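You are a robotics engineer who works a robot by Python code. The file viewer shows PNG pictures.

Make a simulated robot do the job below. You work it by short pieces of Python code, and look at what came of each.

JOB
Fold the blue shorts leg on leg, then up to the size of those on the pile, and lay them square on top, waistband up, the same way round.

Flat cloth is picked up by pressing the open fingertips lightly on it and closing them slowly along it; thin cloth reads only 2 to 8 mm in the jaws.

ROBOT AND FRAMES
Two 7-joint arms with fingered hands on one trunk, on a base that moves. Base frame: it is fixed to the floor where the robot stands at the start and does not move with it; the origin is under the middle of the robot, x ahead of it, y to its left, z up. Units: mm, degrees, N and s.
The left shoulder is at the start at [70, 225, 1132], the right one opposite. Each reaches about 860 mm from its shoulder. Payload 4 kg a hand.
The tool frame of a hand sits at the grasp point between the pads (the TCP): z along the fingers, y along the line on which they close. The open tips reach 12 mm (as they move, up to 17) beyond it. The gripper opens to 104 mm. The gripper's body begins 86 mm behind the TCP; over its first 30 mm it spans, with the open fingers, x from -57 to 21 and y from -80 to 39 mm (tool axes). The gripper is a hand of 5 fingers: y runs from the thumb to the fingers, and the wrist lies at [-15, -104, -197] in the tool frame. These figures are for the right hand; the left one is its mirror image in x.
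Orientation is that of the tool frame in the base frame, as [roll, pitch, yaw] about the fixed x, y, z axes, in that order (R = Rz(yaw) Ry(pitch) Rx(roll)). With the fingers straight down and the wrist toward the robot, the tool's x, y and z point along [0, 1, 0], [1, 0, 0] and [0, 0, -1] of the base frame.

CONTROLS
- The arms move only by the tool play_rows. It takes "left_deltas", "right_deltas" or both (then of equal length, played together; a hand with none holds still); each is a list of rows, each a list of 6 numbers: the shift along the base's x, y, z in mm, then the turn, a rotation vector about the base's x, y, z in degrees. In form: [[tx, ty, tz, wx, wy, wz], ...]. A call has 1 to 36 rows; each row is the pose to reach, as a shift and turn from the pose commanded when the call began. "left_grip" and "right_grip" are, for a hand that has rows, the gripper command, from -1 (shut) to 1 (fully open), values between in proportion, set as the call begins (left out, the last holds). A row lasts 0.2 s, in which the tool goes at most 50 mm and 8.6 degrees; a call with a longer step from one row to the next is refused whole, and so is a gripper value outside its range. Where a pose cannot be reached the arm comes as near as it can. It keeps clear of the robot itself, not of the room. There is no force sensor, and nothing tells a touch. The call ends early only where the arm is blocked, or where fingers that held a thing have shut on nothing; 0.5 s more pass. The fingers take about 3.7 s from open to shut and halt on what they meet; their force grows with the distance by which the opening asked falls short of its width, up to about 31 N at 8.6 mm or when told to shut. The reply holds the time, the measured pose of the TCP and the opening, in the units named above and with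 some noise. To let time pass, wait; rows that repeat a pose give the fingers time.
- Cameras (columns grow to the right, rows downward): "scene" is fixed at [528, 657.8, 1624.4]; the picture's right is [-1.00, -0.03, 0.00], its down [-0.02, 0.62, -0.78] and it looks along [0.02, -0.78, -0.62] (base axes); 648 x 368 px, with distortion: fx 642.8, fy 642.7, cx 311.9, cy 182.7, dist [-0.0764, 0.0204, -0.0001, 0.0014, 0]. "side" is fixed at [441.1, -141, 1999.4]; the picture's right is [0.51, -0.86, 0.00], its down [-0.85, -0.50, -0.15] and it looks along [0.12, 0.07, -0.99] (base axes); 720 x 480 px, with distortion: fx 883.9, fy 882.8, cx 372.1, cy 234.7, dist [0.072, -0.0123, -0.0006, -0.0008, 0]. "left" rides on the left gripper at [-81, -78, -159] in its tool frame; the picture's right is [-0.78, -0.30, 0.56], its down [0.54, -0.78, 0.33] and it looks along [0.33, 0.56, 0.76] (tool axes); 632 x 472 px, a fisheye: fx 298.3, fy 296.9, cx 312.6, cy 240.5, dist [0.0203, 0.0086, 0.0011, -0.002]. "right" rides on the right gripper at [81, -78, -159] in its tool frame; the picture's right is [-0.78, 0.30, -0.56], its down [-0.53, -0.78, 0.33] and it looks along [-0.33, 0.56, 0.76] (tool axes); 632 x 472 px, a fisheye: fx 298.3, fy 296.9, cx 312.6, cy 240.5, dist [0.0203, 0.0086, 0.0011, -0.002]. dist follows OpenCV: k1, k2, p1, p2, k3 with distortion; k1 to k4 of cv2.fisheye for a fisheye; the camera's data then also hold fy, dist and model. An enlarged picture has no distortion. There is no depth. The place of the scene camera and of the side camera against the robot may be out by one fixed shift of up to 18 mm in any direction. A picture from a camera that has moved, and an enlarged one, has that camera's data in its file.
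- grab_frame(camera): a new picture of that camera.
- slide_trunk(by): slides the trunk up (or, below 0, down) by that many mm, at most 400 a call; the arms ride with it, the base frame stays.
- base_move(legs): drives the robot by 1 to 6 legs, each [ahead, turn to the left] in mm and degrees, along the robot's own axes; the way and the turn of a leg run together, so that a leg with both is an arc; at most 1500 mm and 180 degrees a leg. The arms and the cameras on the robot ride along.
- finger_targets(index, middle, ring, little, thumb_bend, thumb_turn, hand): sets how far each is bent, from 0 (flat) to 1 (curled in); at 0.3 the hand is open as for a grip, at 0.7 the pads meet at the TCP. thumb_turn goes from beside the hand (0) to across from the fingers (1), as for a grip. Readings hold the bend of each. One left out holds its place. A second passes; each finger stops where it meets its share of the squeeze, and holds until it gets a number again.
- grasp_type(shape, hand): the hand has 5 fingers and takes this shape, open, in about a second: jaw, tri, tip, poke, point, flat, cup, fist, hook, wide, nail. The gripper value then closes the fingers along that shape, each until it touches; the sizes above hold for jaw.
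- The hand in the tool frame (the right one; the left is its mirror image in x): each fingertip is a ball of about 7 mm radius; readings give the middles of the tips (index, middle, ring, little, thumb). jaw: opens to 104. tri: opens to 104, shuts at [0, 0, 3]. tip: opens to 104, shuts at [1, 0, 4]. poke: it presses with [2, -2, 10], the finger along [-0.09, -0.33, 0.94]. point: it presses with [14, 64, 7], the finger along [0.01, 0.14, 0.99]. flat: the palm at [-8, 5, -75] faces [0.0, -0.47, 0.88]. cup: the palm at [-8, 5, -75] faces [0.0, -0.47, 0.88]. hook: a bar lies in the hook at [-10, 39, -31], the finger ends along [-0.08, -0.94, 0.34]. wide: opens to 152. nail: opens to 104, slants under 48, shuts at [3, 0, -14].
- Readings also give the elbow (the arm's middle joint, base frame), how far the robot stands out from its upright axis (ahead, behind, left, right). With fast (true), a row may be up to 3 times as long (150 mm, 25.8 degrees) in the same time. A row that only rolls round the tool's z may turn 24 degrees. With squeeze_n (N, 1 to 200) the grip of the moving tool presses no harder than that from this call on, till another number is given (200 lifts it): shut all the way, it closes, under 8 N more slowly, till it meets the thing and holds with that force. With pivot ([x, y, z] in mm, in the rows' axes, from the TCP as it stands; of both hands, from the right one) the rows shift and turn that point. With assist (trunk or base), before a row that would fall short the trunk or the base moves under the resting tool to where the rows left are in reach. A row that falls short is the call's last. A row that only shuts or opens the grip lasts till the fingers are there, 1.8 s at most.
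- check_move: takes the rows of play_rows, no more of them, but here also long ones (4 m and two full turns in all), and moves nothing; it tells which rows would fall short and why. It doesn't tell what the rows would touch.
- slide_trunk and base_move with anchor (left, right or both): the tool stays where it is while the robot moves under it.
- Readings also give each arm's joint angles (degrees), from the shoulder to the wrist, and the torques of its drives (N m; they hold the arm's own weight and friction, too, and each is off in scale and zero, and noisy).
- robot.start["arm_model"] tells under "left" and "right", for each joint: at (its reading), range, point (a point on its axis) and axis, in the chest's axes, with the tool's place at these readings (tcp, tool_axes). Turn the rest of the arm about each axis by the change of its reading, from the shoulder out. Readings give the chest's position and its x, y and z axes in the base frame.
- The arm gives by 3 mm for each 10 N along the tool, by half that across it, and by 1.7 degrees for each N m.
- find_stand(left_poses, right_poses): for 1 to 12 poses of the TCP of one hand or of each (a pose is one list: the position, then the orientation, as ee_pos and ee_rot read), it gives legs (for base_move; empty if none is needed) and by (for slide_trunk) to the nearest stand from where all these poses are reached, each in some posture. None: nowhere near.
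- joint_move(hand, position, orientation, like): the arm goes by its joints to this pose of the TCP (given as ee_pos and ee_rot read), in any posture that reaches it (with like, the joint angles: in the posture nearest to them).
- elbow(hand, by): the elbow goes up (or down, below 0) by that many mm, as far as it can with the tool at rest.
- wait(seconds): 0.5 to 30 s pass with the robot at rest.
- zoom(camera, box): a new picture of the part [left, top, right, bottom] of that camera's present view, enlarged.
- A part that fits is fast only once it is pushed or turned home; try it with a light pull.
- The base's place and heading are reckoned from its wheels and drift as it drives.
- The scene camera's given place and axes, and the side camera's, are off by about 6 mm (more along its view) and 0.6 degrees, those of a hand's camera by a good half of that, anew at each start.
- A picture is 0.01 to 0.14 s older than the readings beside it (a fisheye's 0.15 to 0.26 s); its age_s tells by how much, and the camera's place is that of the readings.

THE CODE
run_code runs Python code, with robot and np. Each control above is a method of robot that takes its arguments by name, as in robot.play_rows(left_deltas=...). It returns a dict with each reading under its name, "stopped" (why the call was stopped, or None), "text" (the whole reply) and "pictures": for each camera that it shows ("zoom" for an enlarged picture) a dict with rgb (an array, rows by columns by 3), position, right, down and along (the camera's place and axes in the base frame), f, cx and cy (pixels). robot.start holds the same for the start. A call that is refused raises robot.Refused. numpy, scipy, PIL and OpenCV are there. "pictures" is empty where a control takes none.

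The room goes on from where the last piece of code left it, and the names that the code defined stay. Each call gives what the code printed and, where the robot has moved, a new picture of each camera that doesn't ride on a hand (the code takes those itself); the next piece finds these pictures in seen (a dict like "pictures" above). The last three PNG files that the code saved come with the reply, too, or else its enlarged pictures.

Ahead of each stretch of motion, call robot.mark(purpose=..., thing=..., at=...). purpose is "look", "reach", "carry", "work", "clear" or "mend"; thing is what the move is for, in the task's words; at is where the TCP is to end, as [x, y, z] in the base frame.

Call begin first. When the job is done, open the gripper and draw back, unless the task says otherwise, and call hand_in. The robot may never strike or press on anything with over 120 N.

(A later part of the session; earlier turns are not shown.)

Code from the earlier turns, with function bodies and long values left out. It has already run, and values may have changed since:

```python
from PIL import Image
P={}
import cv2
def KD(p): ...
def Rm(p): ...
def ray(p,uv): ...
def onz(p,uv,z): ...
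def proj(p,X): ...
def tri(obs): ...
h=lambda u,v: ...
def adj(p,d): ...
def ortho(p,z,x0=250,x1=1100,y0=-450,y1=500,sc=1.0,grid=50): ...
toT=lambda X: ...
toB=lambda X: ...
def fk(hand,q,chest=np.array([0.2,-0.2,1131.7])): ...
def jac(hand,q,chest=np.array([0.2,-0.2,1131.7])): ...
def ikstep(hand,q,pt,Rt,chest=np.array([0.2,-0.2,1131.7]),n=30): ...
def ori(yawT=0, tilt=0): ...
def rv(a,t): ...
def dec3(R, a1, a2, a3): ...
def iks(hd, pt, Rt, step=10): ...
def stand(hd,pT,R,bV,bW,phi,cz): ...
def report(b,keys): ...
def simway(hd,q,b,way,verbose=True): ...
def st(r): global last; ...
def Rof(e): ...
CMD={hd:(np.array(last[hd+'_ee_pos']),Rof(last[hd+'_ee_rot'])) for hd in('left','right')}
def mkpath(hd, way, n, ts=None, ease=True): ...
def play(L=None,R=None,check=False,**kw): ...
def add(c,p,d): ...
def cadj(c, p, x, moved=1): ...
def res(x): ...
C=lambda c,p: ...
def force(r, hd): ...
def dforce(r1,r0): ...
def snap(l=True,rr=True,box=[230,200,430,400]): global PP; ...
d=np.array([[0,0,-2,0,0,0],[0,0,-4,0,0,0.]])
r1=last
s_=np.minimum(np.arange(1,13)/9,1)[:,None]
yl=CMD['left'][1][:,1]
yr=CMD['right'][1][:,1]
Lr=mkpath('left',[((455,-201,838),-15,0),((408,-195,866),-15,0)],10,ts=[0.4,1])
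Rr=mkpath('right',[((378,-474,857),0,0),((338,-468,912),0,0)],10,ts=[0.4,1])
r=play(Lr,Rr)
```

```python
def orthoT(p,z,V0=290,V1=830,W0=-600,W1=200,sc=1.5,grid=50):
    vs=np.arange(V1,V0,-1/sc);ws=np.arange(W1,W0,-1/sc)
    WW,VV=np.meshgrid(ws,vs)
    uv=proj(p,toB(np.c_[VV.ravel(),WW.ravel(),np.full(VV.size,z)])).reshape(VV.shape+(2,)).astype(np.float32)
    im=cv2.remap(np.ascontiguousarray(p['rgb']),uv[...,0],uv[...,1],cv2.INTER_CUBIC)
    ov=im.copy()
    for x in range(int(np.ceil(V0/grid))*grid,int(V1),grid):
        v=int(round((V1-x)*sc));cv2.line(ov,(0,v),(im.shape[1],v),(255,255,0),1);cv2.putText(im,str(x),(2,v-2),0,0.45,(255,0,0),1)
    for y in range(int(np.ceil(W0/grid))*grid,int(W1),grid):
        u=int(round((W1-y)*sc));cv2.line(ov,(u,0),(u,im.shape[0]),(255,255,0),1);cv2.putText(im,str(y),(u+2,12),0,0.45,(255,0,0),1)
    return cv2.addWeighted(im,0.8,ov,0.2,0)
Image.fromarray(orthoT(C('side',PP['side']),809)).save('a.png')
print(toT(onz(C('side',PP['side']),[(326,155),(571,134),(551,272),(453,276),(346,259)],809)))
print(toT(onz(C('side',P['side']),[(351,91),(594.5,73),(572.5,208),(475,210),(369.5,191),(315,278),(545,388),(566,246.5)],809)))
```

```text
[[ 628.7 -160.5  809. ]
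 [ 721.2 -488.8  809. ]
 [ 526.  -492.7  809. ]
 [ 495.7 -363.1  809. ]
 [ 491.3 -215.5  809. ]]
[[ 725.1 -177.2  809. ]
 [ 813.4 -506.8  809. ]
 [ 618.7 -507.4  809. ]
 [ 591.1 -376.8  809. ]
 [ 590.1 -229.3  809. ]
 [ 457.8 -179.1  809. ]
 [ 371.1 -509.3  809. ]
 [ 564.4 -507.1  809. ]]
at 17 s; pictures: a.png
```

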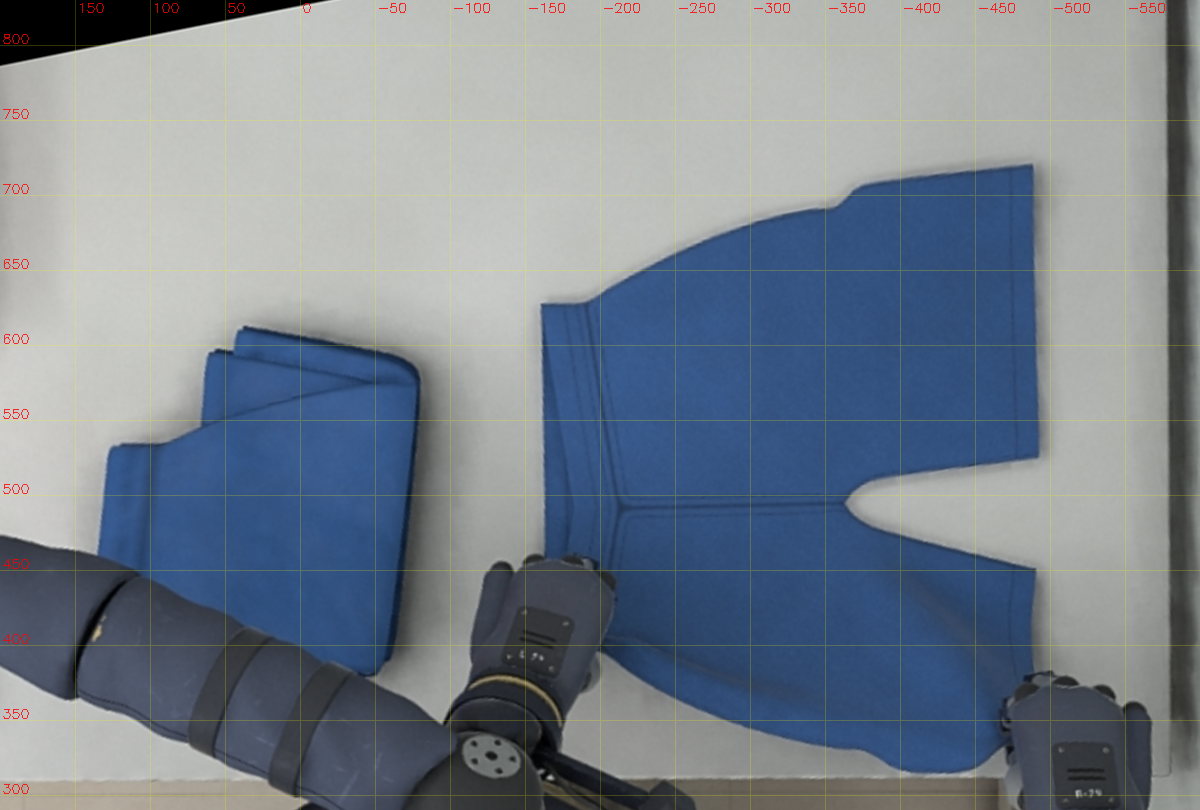

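```python
wl=[((448,-190,895),-12,0),((495,-187,903),-8,0),((535,-186,892),-3,-2),((565,-186,870),1,-4),((586,-186,845),4,-5)]
wr=[((420,-462,972),0,0),((500,-459,982),0,0),((565,-458,960),0,-2),((622,-458,922),0,-5),((664,-458,866),0,-7)]
b=(31.5,-6,0.2,1032)
simway('left',last['left_joint angles'],b,wl+[((594,-186,825),5,-5)]);simway('right',last['right_joint angles'],b,wr+[((680,-458,825),0,-7)])
ts=[0.24,0.44,0.62,0.8,1]
Lr=mkpath('left',wl,20,ts=ts);Rr=mkpath('right',wr,20,ts=ts)
txt=robot.check_move(left_deltas=Lr.tolist(),right_deltas=Rr.tolist())['text'];print(txt[:300])
if txt.startswith('every row'):
    r=play(Lr,Rr)
    snap(box=[130,100,530,460])
    Image.fromarray(robot.zoom(camera='scene',box=[120,140,440,368])['pictures']['zoom']['rgb']).save('c.png')
```

```text
left (448, -190, 895) [ 98.  -9. -86.  98.  61. -95.  93.] 0.0 el [ 420.  148. 1078.] minW 0 margin 14
left (495, -187, 903) [ 98.  -9. -86.  90.  61. -93.  89.] 0.0 el [ 420.  151. 1081.] minW 0 margin 14
left (535, -186, 892) [ 97. -10. -87.  80.  61. -91.  86.] 0.0 el [ 420.  144. 1073.] minW 0 margin 13
left (565, -186, 870) [ 95. -12. -88.  71.  61. -89.  84.] 0.0 el [ 418.  133. 1059.] minW 0 margin 11
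left (586, -186, 845) [ 92. -14. -90.  65.  60. -87.  83.] 0.0 el [ 416.  123. 1045.] minW 0 margin 9
left (594, -186, 825) [ 91. -14. -91.  62.  59. -85.  83.] 0.0 el [ 415.  118. 1035.] minW 0 margin 9
right (420, -462, 972) [ 33. 129. -32. 120. 117. -44.   9.] 0.0 el [   8. -493. 1210.] minW -493 margin 18
right (500, -459, 982) [ 11. 124. -11. 108. 115. -45.  13.] 0.0 el [  89. -505. 1215.] minW -505 margin 23
right (565, -458, 960) [-12. 126.   4.  96. 118. -43.  11.] 0.0 el [ 163. -497. 1217.] minW -506 margin 21
right (622, -458, 922) [-32. 130.  15.  83. 124. -42.   6.] 0.0 el [ 234. -480. 1204.] minW -496 margin 17
right (664, -458, 866) [-49. 134.  22.  72. 128. -39.   2.] 0.0 el [ 290. -464. 1172.] minW -479 margin 13
right (680, -458, 825) [-57. 135.  24.  68. 130. -36.   0.] 0.0 el [ 312. -458. 1148.] minW -464 margin 9
every row is in reach
left fingertips at the last pose, as now bent (base frame): [[622.0, 16.0, 838.0], [618.0, 30.0, 838.0], [604.0, 45.0, 843.0], [600.0, 61.0, 856.0], [606.0, 15.0, 841.0]]
right fingertips at the last pose, as now bent (base frame): [[786.0, -199.0, 858.0], [788.0, -213.0, 859.0
t 21.1 stopped None base [32.9, 3.5, 19.7] chest [31.3, 4.8, 1031.7]
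left T [ 586.1 -186.1  843.9] [-175.1, -0.1, 113.6] gap 0.0 el [ 417.  122. 1051.] q [93.7, -13.6, -91.5, 65.0, 62.3, -85.6, 84.0] tq [21.95, 2.29, 4.94, 0.28, -0.56, -0.03, -0.06]
right T [ 664.1 -457.5  864.3] [-172.9, 0.2, 109.3] gap 0.0 el [ 288. -470. 1164.] q [-50.2, 132.1, 25.7, 71.9, 123.8, -41.0, 4.4] tq [14.46, 6.38, 4.9, -4.16, -0.14, 0.68, -0.02]
err {'left': [0.1, -0.1, -1.1], 'right': [0.1, 0.5, -1.7]}
at 21 s; pictures: scene, side, a.png, b.png, c.png
```

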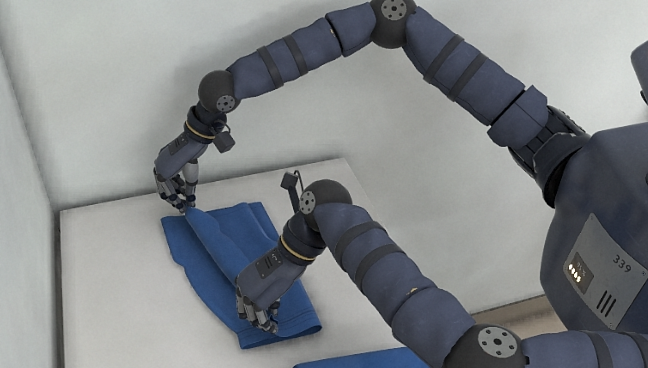

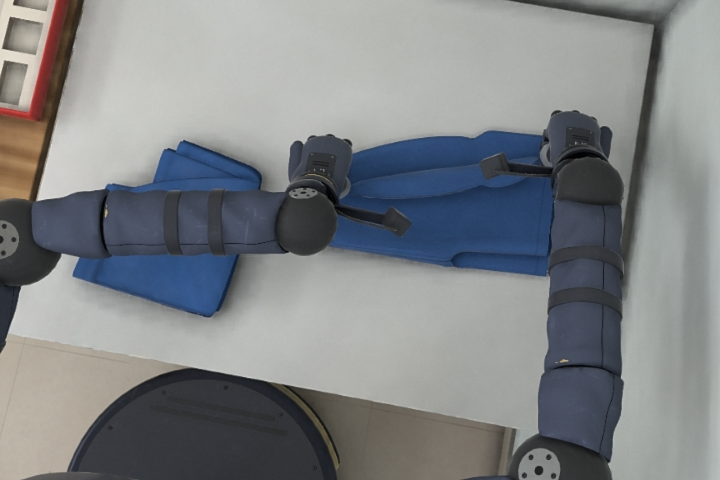

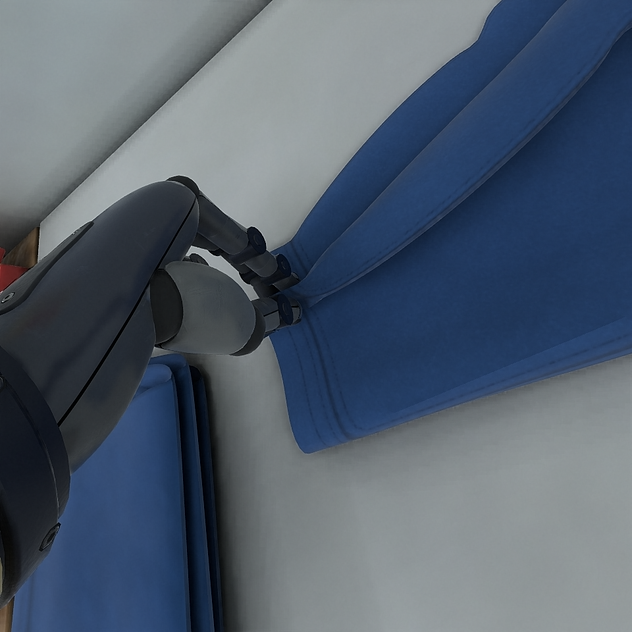

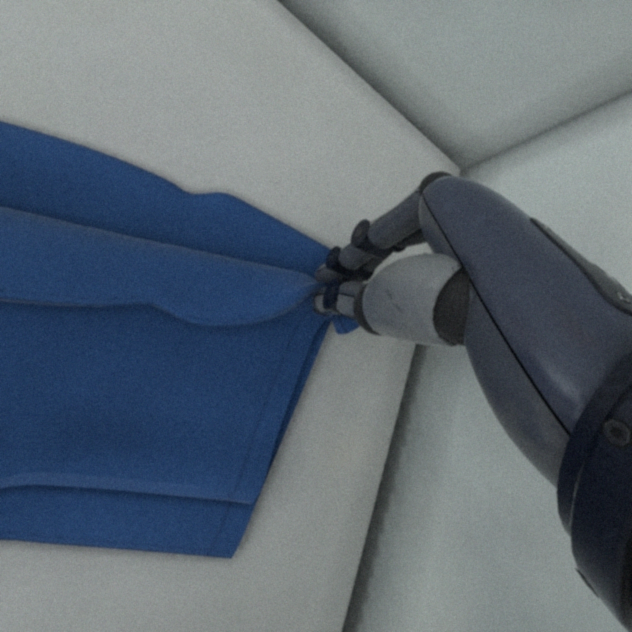

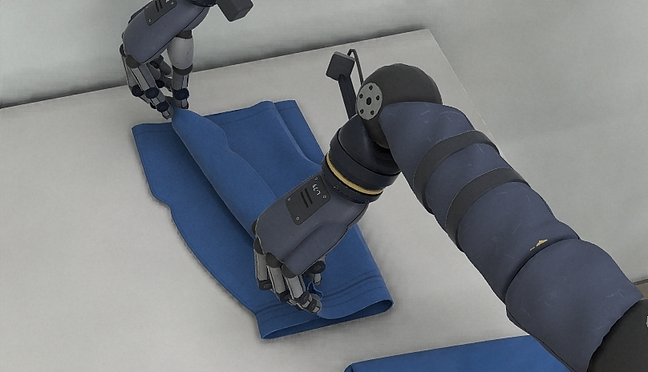

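```python
Image.fromarray(orthoT(C('side',PP['side']),809,V0=420,V1=800,W0=-580,W1=-100,sc=2.4)).save('a.png')
Image.fromarray(orthoT(C('right',PP['right']),809,V0=420,V1=800,W0=-580,W1=-100,sc=2.4)).save('b.png')
Image.fromarray(robot.zoom(camera='scene',box=[150,180,330,360])['pictures']['zoom']['rgb']).resize((1296,744),Image.LANCZOS).save('c.png')
```

```text
at 21 s; pictures: a.png, b.png, c.png
```

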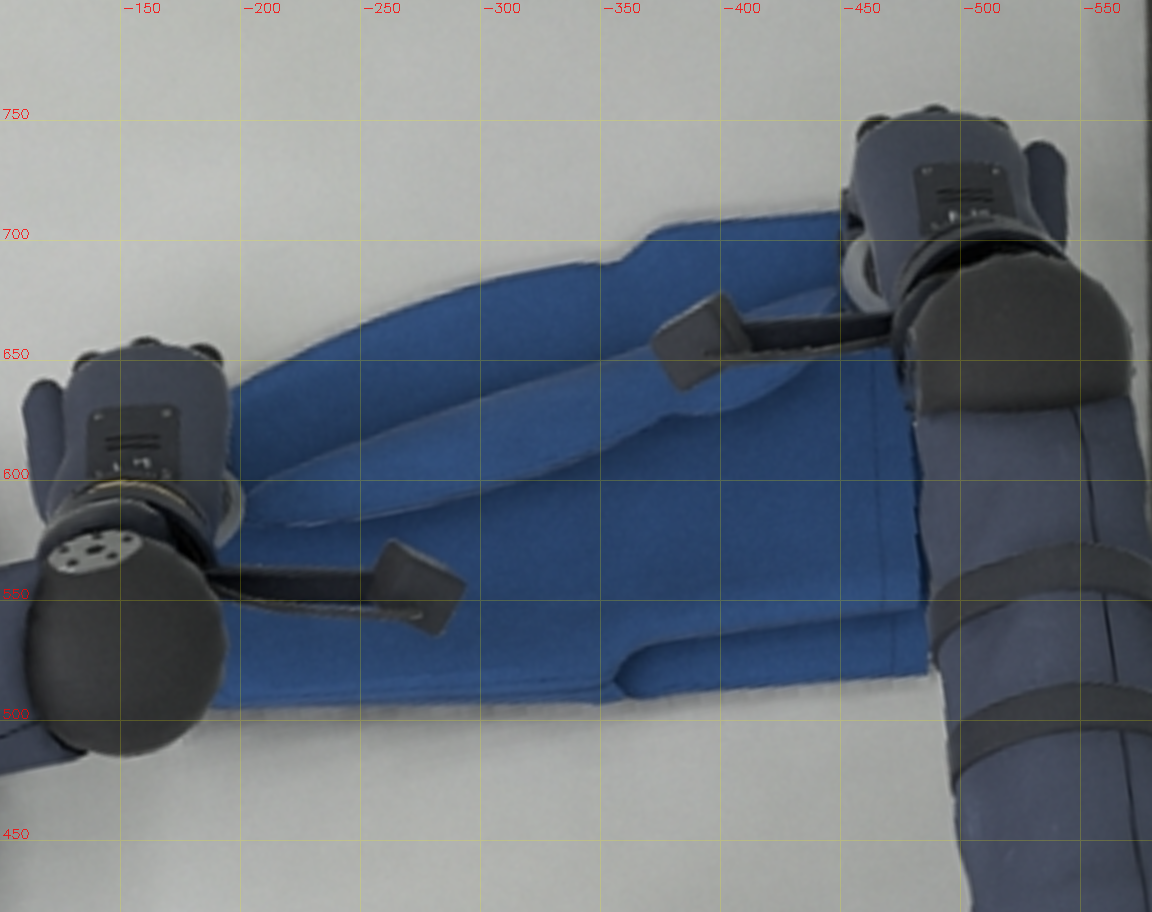

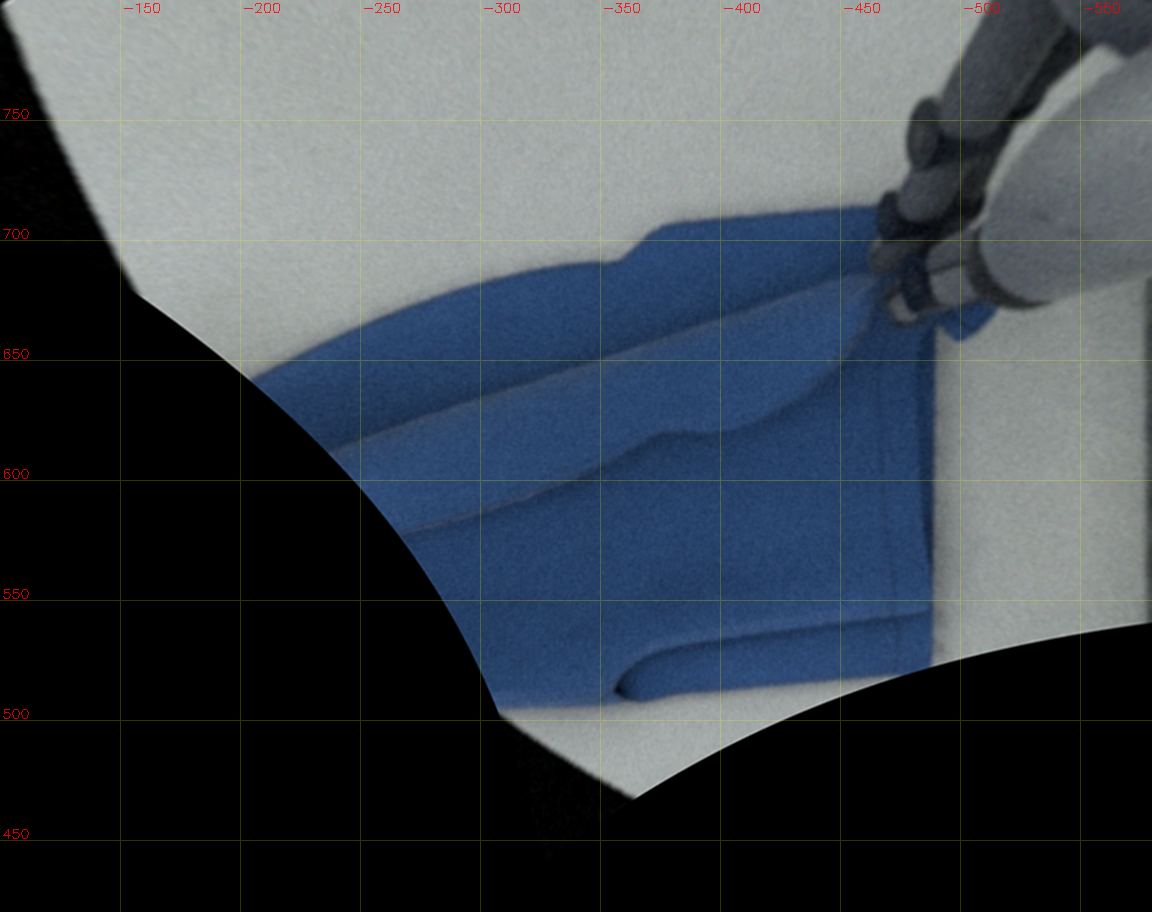

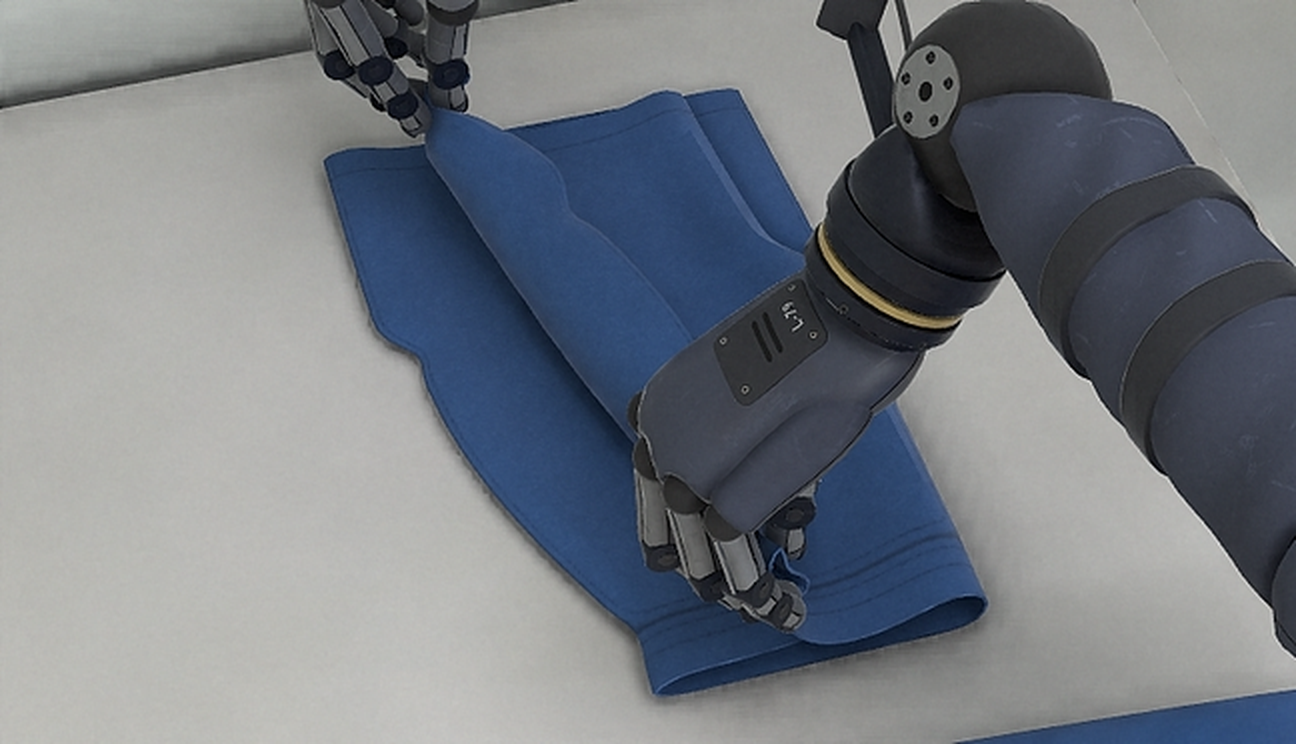

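```python
robot.mark(purpose='mend',thing='top leg of the blue shorts: bring its edges onto the lower leg',at=toB([655,-460,828]).round().tolist())
wl=[((545,-186,872),0,-3),((503,-186,892),-3,0)]
wr=[((600,-459,925),0,-4),((522,-460,970),0,0)]
ts=[0.5,1]
Lr=mkpath('left',wl,10,ts=ts);Rr=mkpath('right',wr,10,ts=ts)
r=play(Lr,Rr)
snap(box=[130,100,530,460])
Image.fromarray(robot.zoom(camera='scene',box=[130,110,400,368])['pictures']['zoom']['rgb']).resize((1296,744),Image.LANCZOS).save('c.png')
```

```text
t 23.5 stopped None base [32.9, 3.5, 19.7] chest [31.4, 4.9, 1031.2]
left T [ 502.6 -186.7  891. ] [-179.7, 0.1, 106.5] gap 0.0 el [ 419.  144. 1079.] q [98.5, -9.6, -87.8, 87.3, 61.7, -93.4, 92.8] tq [19.38, 3.43, 5.86, -0.34, -0.5, -0.29, -0.18]
right T [ 522.1 -460.1  968.4] [-179.8, 0.2, 109.2] gap 0.0 el [ 112. -519. 1192.] q [3.1, 119.2, -2.8, 105.0, 108.6, -47.7, 16.2] tq [6.64, 12.42, 6.83, -4.24, -0.21, 0.59, -0.1]
err {'left': [-0.4, -0.7, -1.0], 'right': [0.1, -0.1, -1.6]}
at 24 s; pictures: scene, side, a.png, b.png, c.png
```

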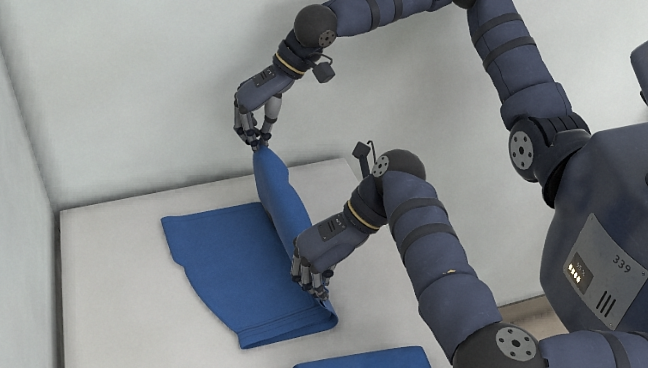

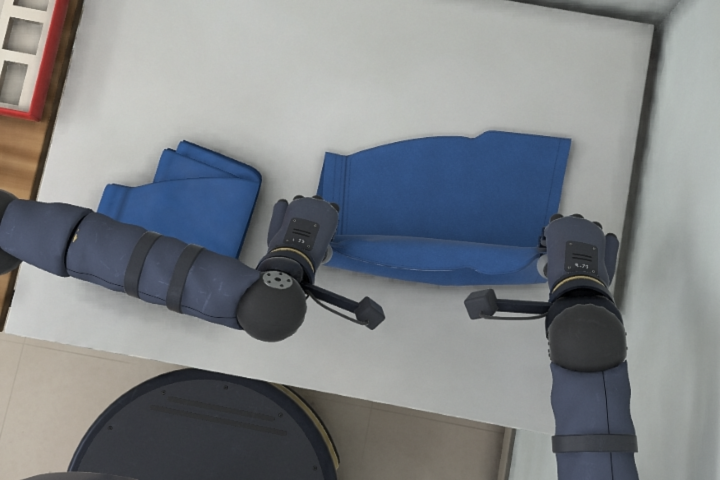

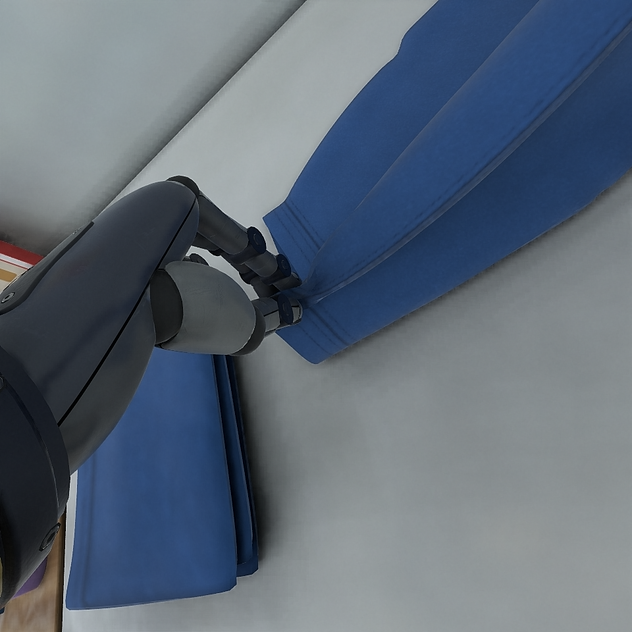

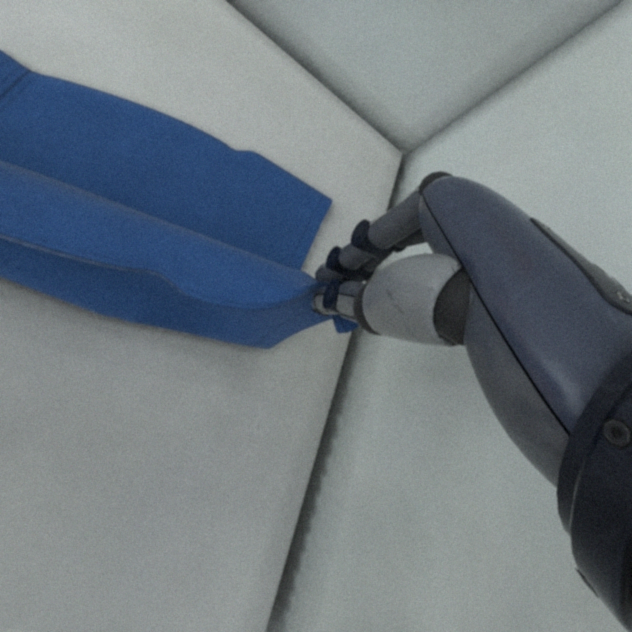

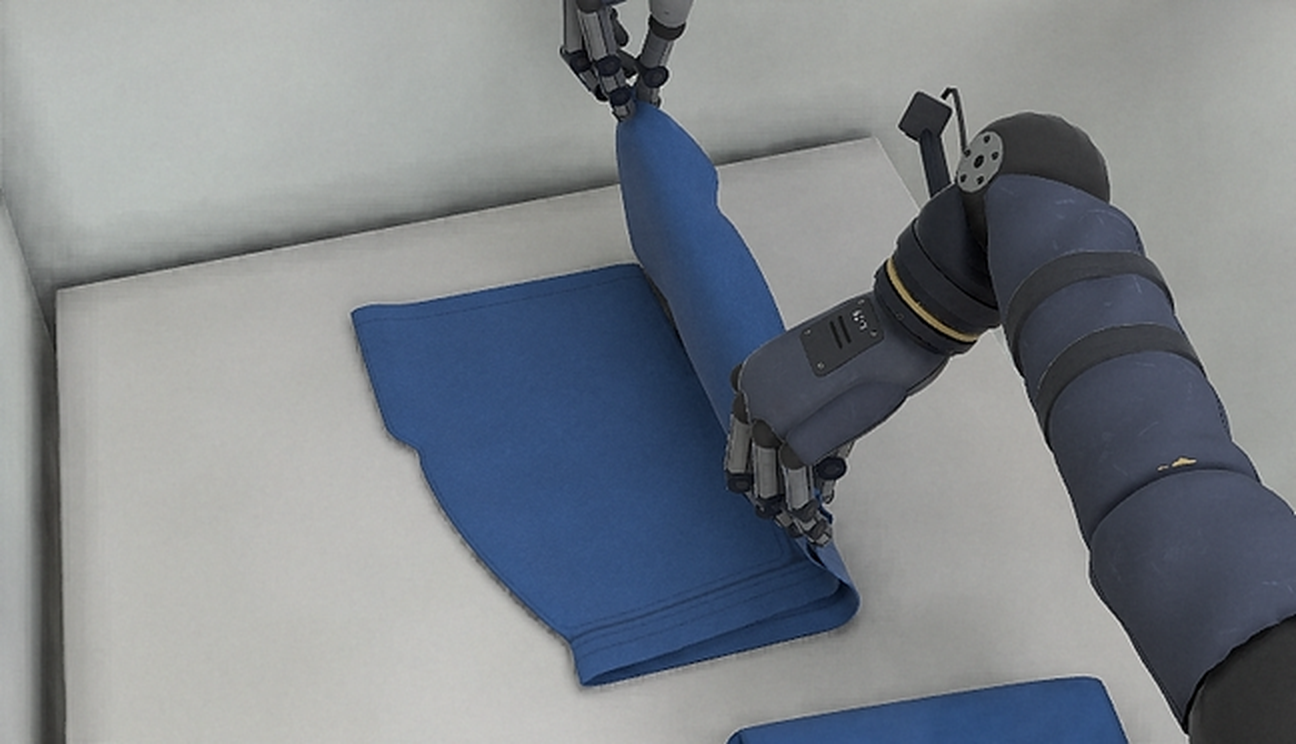

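```python
zr=robot.zoom(camera='right',box=[102,100,502,460])['pictures']['zoom']
for z in(805,815,825,835):print(z,toT(onz(C('right',zr),[(271,347),(331,200)],z)))
zl=robot.zoom(camera='left',box=[130,100,530,460])['pictures']['zoom']
for z in(810,820):print(z,toT(onz(C('left',zl),[(316,363),(263,217),(450,290),(580,212)],z)))
print(toT(onz(C('side',PP['side']),[(326,151),(571,139)],809)))
Image.fromarray(orthoT(C('side',PP['side']),809,V0=420,V1=800,W0=-580,W1=-100,sc=2.4)).save('a.png')
```

```text
805 [[ 515.8 -496.2  805. ]
 [ 719.6 -492.7  805. ]]
815 [[ 513.6 -492.6  815. ]
 [ 711.1 -489.2  815. ]]
825 [[ 511.5 -488.9  825. ]
 [ 702.6 -485.6  825. ]]
835 [[ 509.3 -485.3  835. ]
 [ 694.  -482.1  835. ]]
810 [[ 478.4 -153.7  810. ]
 [ 631.6 -161.4  810. ]
 [ 477.  -265.9  810. ]
 [ 479.6 -351.   810. ]]
820 [[ 476.  -158.3  820. ]
 [ 622.8 -165.7  820. ]
 [ 474.7 -265.9  820. ]
 [ 477.1 -347.4  820. ]]
[[ 634.3 -159.4  809. ]
 [ 714.1 -490.   809. ]]
at 24 s; pictures: a.png
```

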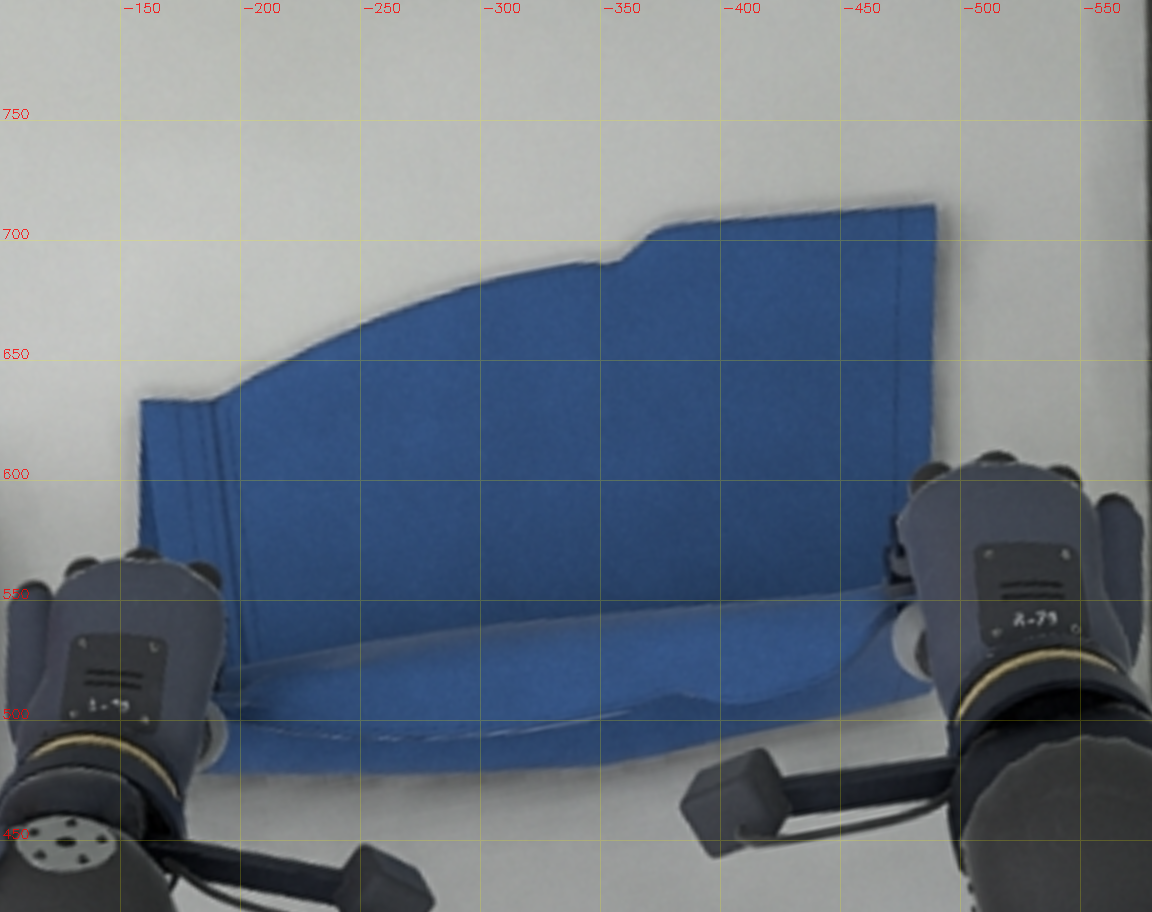

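```python
robot.mark(purpose='work',thing='near leg of the blue shorts: lay it on the far leg',at=toB([662,-460,828]).round().tolist())
wl=[((513,-186,887),-2,0),((540,-186,872),0,-2),((563,-186,853),2,-4),((576,-186,840),3,-6),((584,-186,829),4,-8)]
wr=[((536,-460,953),0,0),((582,-460,923),0,-3),((624,-460,880),0,-7),((649,-460,850),0,-10),((662,-460,829),0,-12)]
simway('right',last['right_joint angles'],b,wr);simway('left',last['left_joint angles'],b,wl)
ts=[0.17,0.42,0.68,0.86,1]
Lr=mkpath('left',wl,16,ts=ts);Rr=mkpath('right',wr,16,ts=ts)
txt=robot.check_move(left_deltas=Lr.tolist(),right_deltas=Rr.tolist())['text'];print(txt[:300])
if txt.startswith('every row'):
    r=play(Lr,Rr)
    snap(box=[130,100,530,460])
    Image.fromarray(orthoT(C('side',PP['side']),809,V0=420,V1=800,W0=-580,W1=-100,sc=2.4)).save('b.png')
    Image.fromarray(robot.zoom(camera='scene',box=[150,180,330,360])['pictures']['zoom']['rgb']).resize((1296,744),Image.LANCZOS).save('c.png')
```

```text
right (536, -460, 953) [ -1. 119.  -1. 104. 107. -45.  17.] 0.0 el [ 127. -520. 1190.] minW -520 margin 28
right (582, -460, 923) [-21. 123.  10.  94. 112. -42.  13.] 0.0 el [ 186. -507. 1193.] minW -520 margin 24
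right (624, -460, 880) [-39. 128.  19.  82. 119. -41.   8.] 0.0 el [ 248. -488. 1180.] minW -505 margin 19
right (649, -460, 850) [-50. 131.  24.  73. 124. -42.   4.] 0.0 el [ 286. -473. 1162.] minW -487 margin 16
right (662, -460, 829) [-57. 134.  27.  67. 127. -43.   1.] 0.0 el [ 308. -463. 1146.] minW -472 margin 9
left (513, -186, 887) [ 98. -10. -89.  85.  61. -93.  92.] 0.0 el [ 419.  143. 1078.] minW 0 margin 13
left (540, -186, 872) [ 96. -11. -89.  79.  61. -90.  89.] 0.0 el [ 419.  139. 1067.] minW 0 margin 12
left (563, -186, 853) [ 94. -12. -90.  72.  61. -88.  86.] 0.0 el [ 419.  132. 1055.] minW 0 margin 11
left (576, -186, 840) [ 93. -13. -91.  67.  62. -86.  84.] 0.0 el [ 417.  126. 1047.] minW 0 margin 10
left (584, -186, 829) [ 91. -14. -91.  63.  63. -85.  82.] 0.0 el [ 416.  121. 1040.] minW 0 margin 9
every row is in reach
left fingertips at the last pose, as now bent (base frame): [[620.0, 15.0, 822.0], [616.0, 30.0, 822.0], [602.0, 44.0, 827.0], [599.0, 60.0, 839.0], [604.0, 15.0, 825.0]]
right fingertips at the last pose, as now bent (base frame): [[784.0, -202.0, 820.0], [786.0, -216.0, 821.0
t 28.1 stopped None base [32.9, 3.5, 19.7] chest [31.5, 5.0, 1031.5]
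left T [ 583.8 -185.9  827.4] [-172.0, 0.1, 113.3] gap 0.0 el [ 418.  122. 1038.] q [91.2, -13.7, -90.5, 63.2, 62.7, -85.3, 82.0] tq [21.53, 2.29, 5.07, 0.67, -0.48, 0.06, -0.1]
right T [ 662.1 -459.4  827.8] [-168.2, -0.1, 109.7] gap 0.0 el [ 306. -465. 1143.] q [-57.2, 133.2, 28.7, 67.1, 126.1, -43.7, 1.3] tq [14.1, 5.38, 4.89, -4.78, -0.01, 0.49, -0.1]
err {'left': [-0.2, 0.1, -1.6], 'right': [0.1, 0.6, -1.2]}
at 28 s; pictures: scene, side, a.png, b.png, c.png
```

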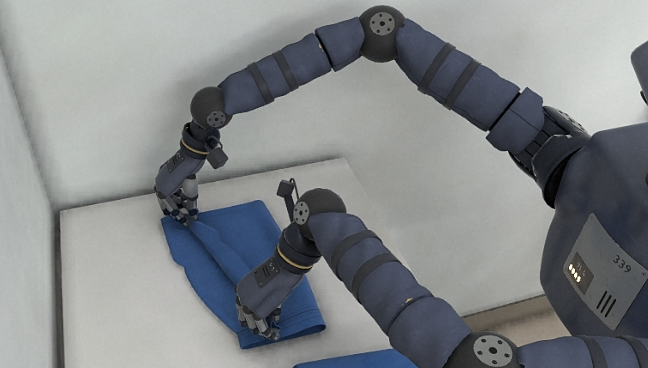

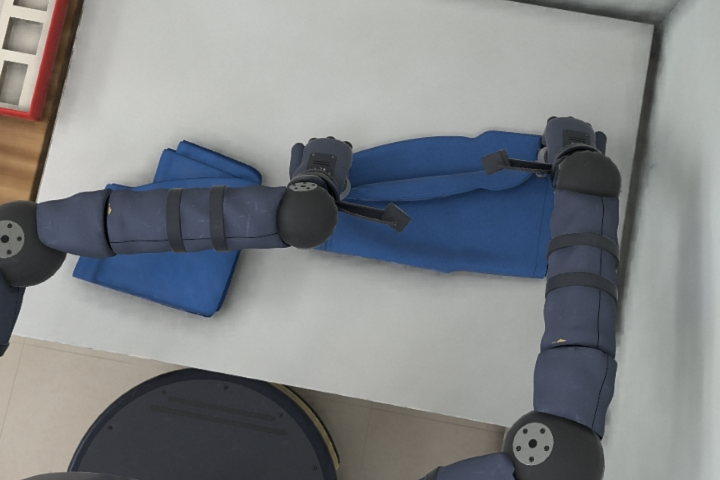

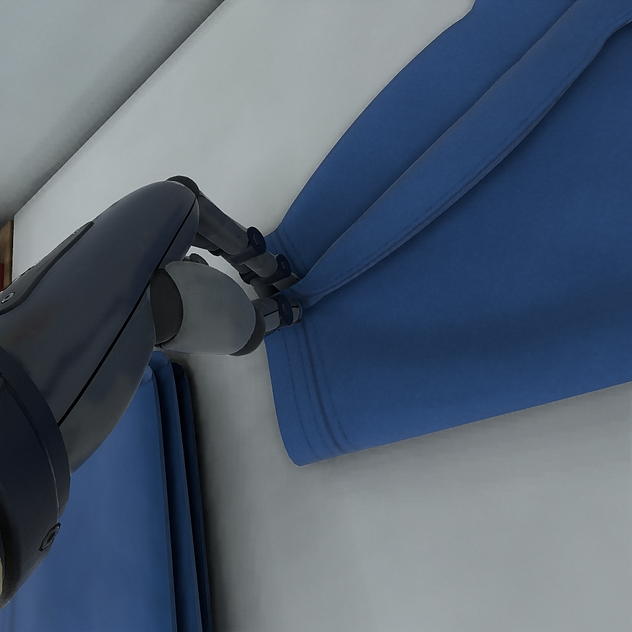

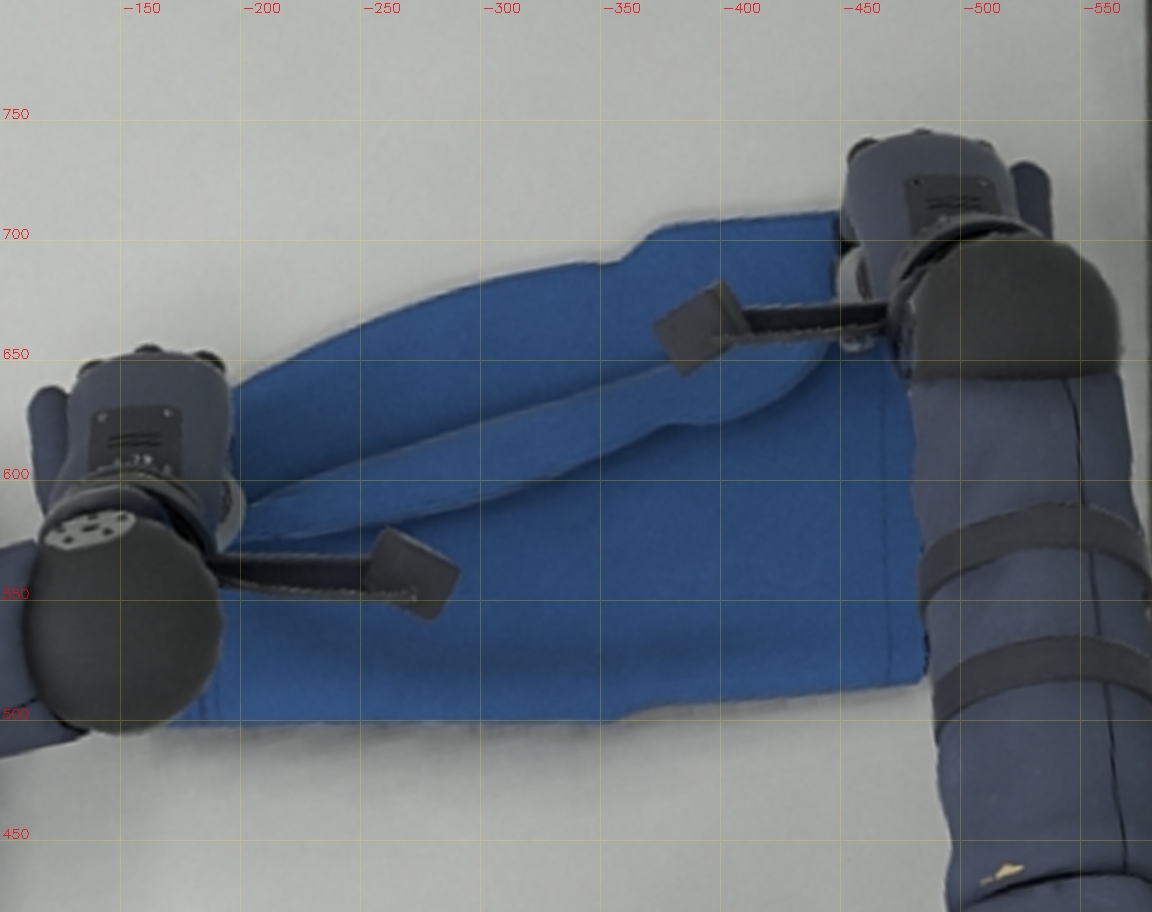

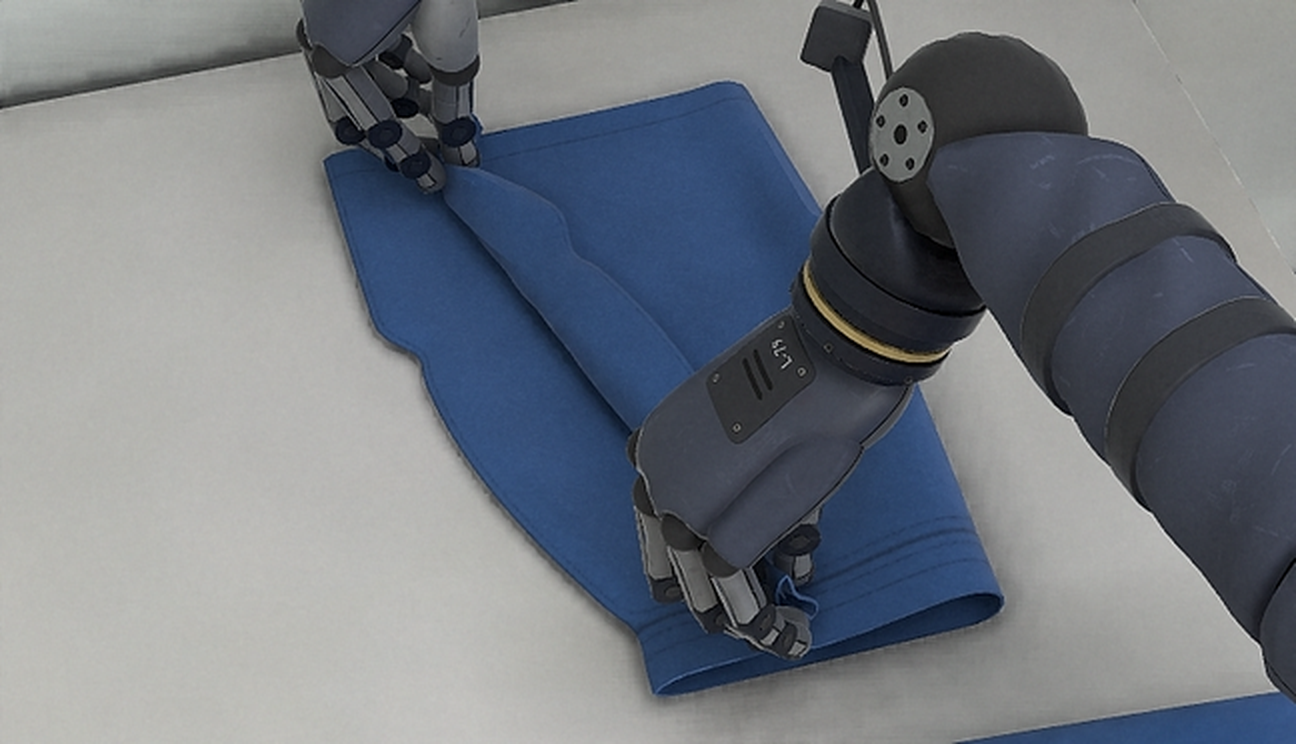

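```python
robot.mark(purpose='clear',thing='outer edge of the top leg',at=toB([695,-460,837]).round().tolist())
wl=[((616,-185,837),2,10)];wr=[((695,-460,838),0,10)]
Lr=mkpath('left',wl,11,ease=False);Rr=mkpath('right',wr,11,ease=False)
txt=robot.check_move(left_deltas=Lr.tolist(),right_deltas=Rr.tolist())['text'];print(txt[:100])
if txt.startswith('every row'):
    r=play(Lr,Rr,left_grip=0.2,right_grip=0.2)
    snap(box=[130,100,530,460])
    Image.fromarray(robot.zoom(camera='scene',box=[150,180,330,360])['pictures']['zoom']['rgb']).resize((1296,744),Image.LANCZOS).save('c.png')
```

```text
every row is in reach
left fingertips at the last pose, as now bent (base frame): [[650.0, 27.0, 832
t 30.8 stopped None base [32.9, 3.5, 19.7] chest [31.7, 4.8, 1032.0]
left T [ 616.3 -185.2  835.2] [170.1, -0.2, 111.6] gap 62.1 el [ 419.  129. 1025.] q [88.9, -12.3, -92.5, 70.3, 42.8, -84.6, 88.1] tq [21.81, 0.9, 5.13, 0.73, -0.77, 0.08, -0.01]
right T [ 695.1 -459.7  837.4] [170.1, -0.1, 109.6] gap 61.5 el [ 283. -477. 1158.] q [-50.4, 130.8, 17.9, 79.3, 115.6, -13.6, 13.3] tq [13.86, 6.88, 4.83, -4.03, -0.1, 0.86, -0.02]
err {'left': [0.3, -0.2, -1.8], 'right': [0.1, 0.3, -0.6]}
at 31 s; pictures: scene, side, a.png, b.png, c.png
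```

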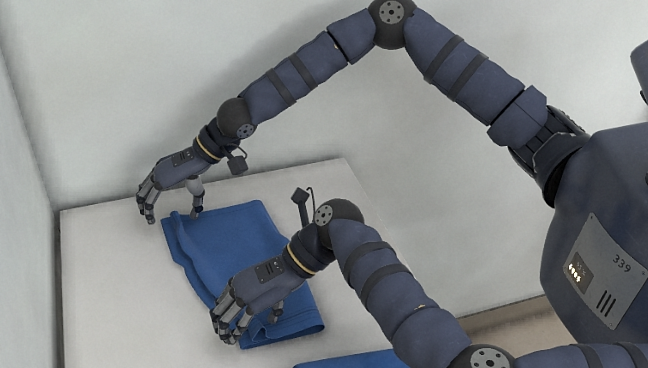

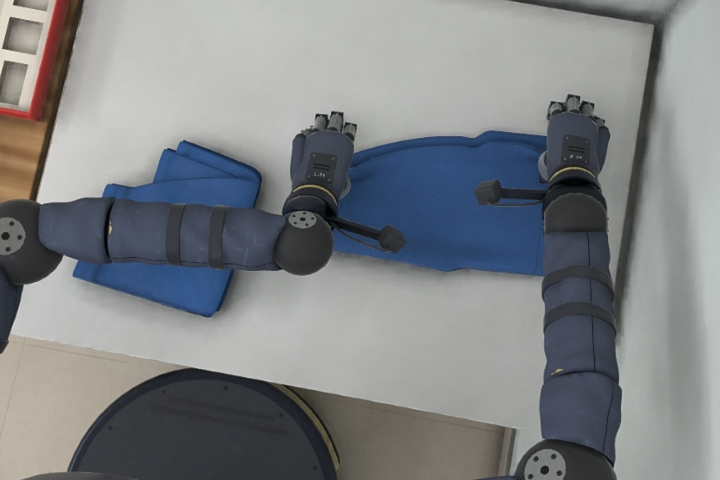

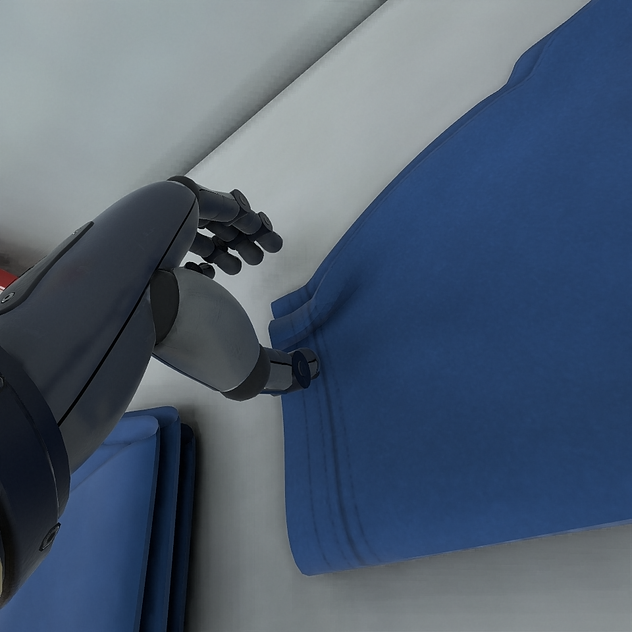

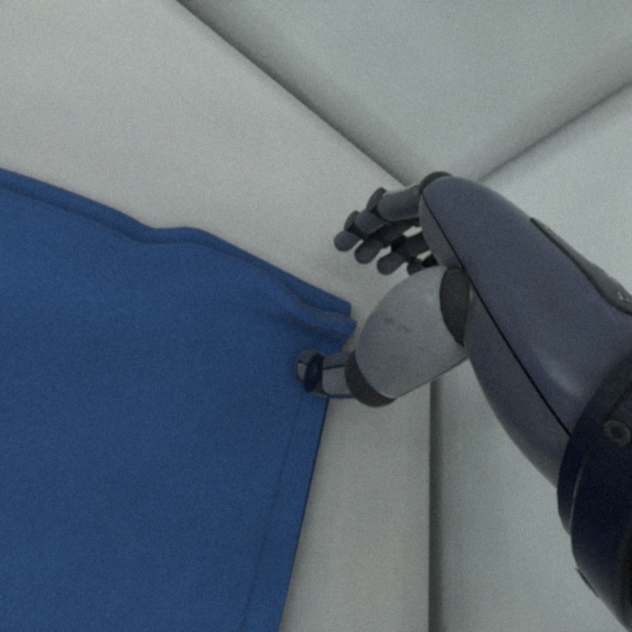

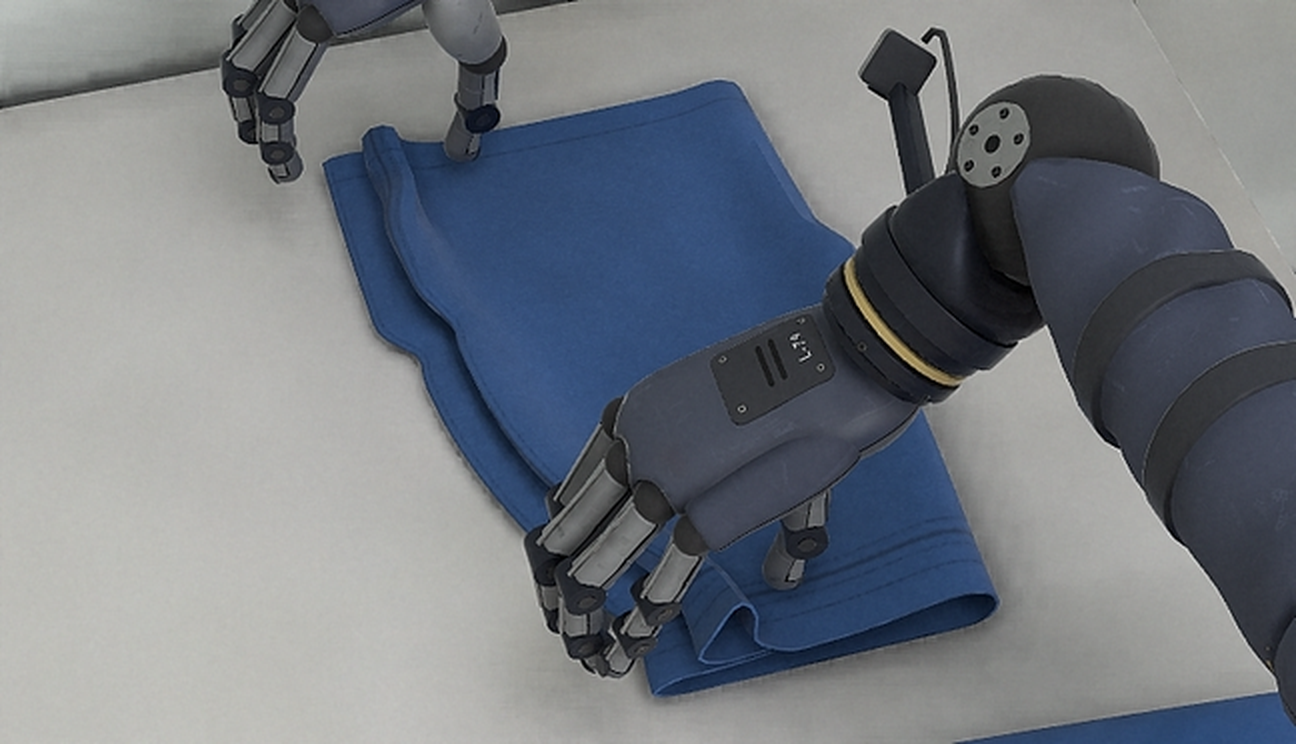

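```python
snap(box=[230,200,430,400])
Image.fromarray(robot.zoom(camera='scene',box=[150,180,330,360])['pictures']['zoom']['rgb']).resize((1296,744),Image.LANCZOS).save('c.png')
```

```text
at 31 s; pictures: a.png, b.png, c.png
```

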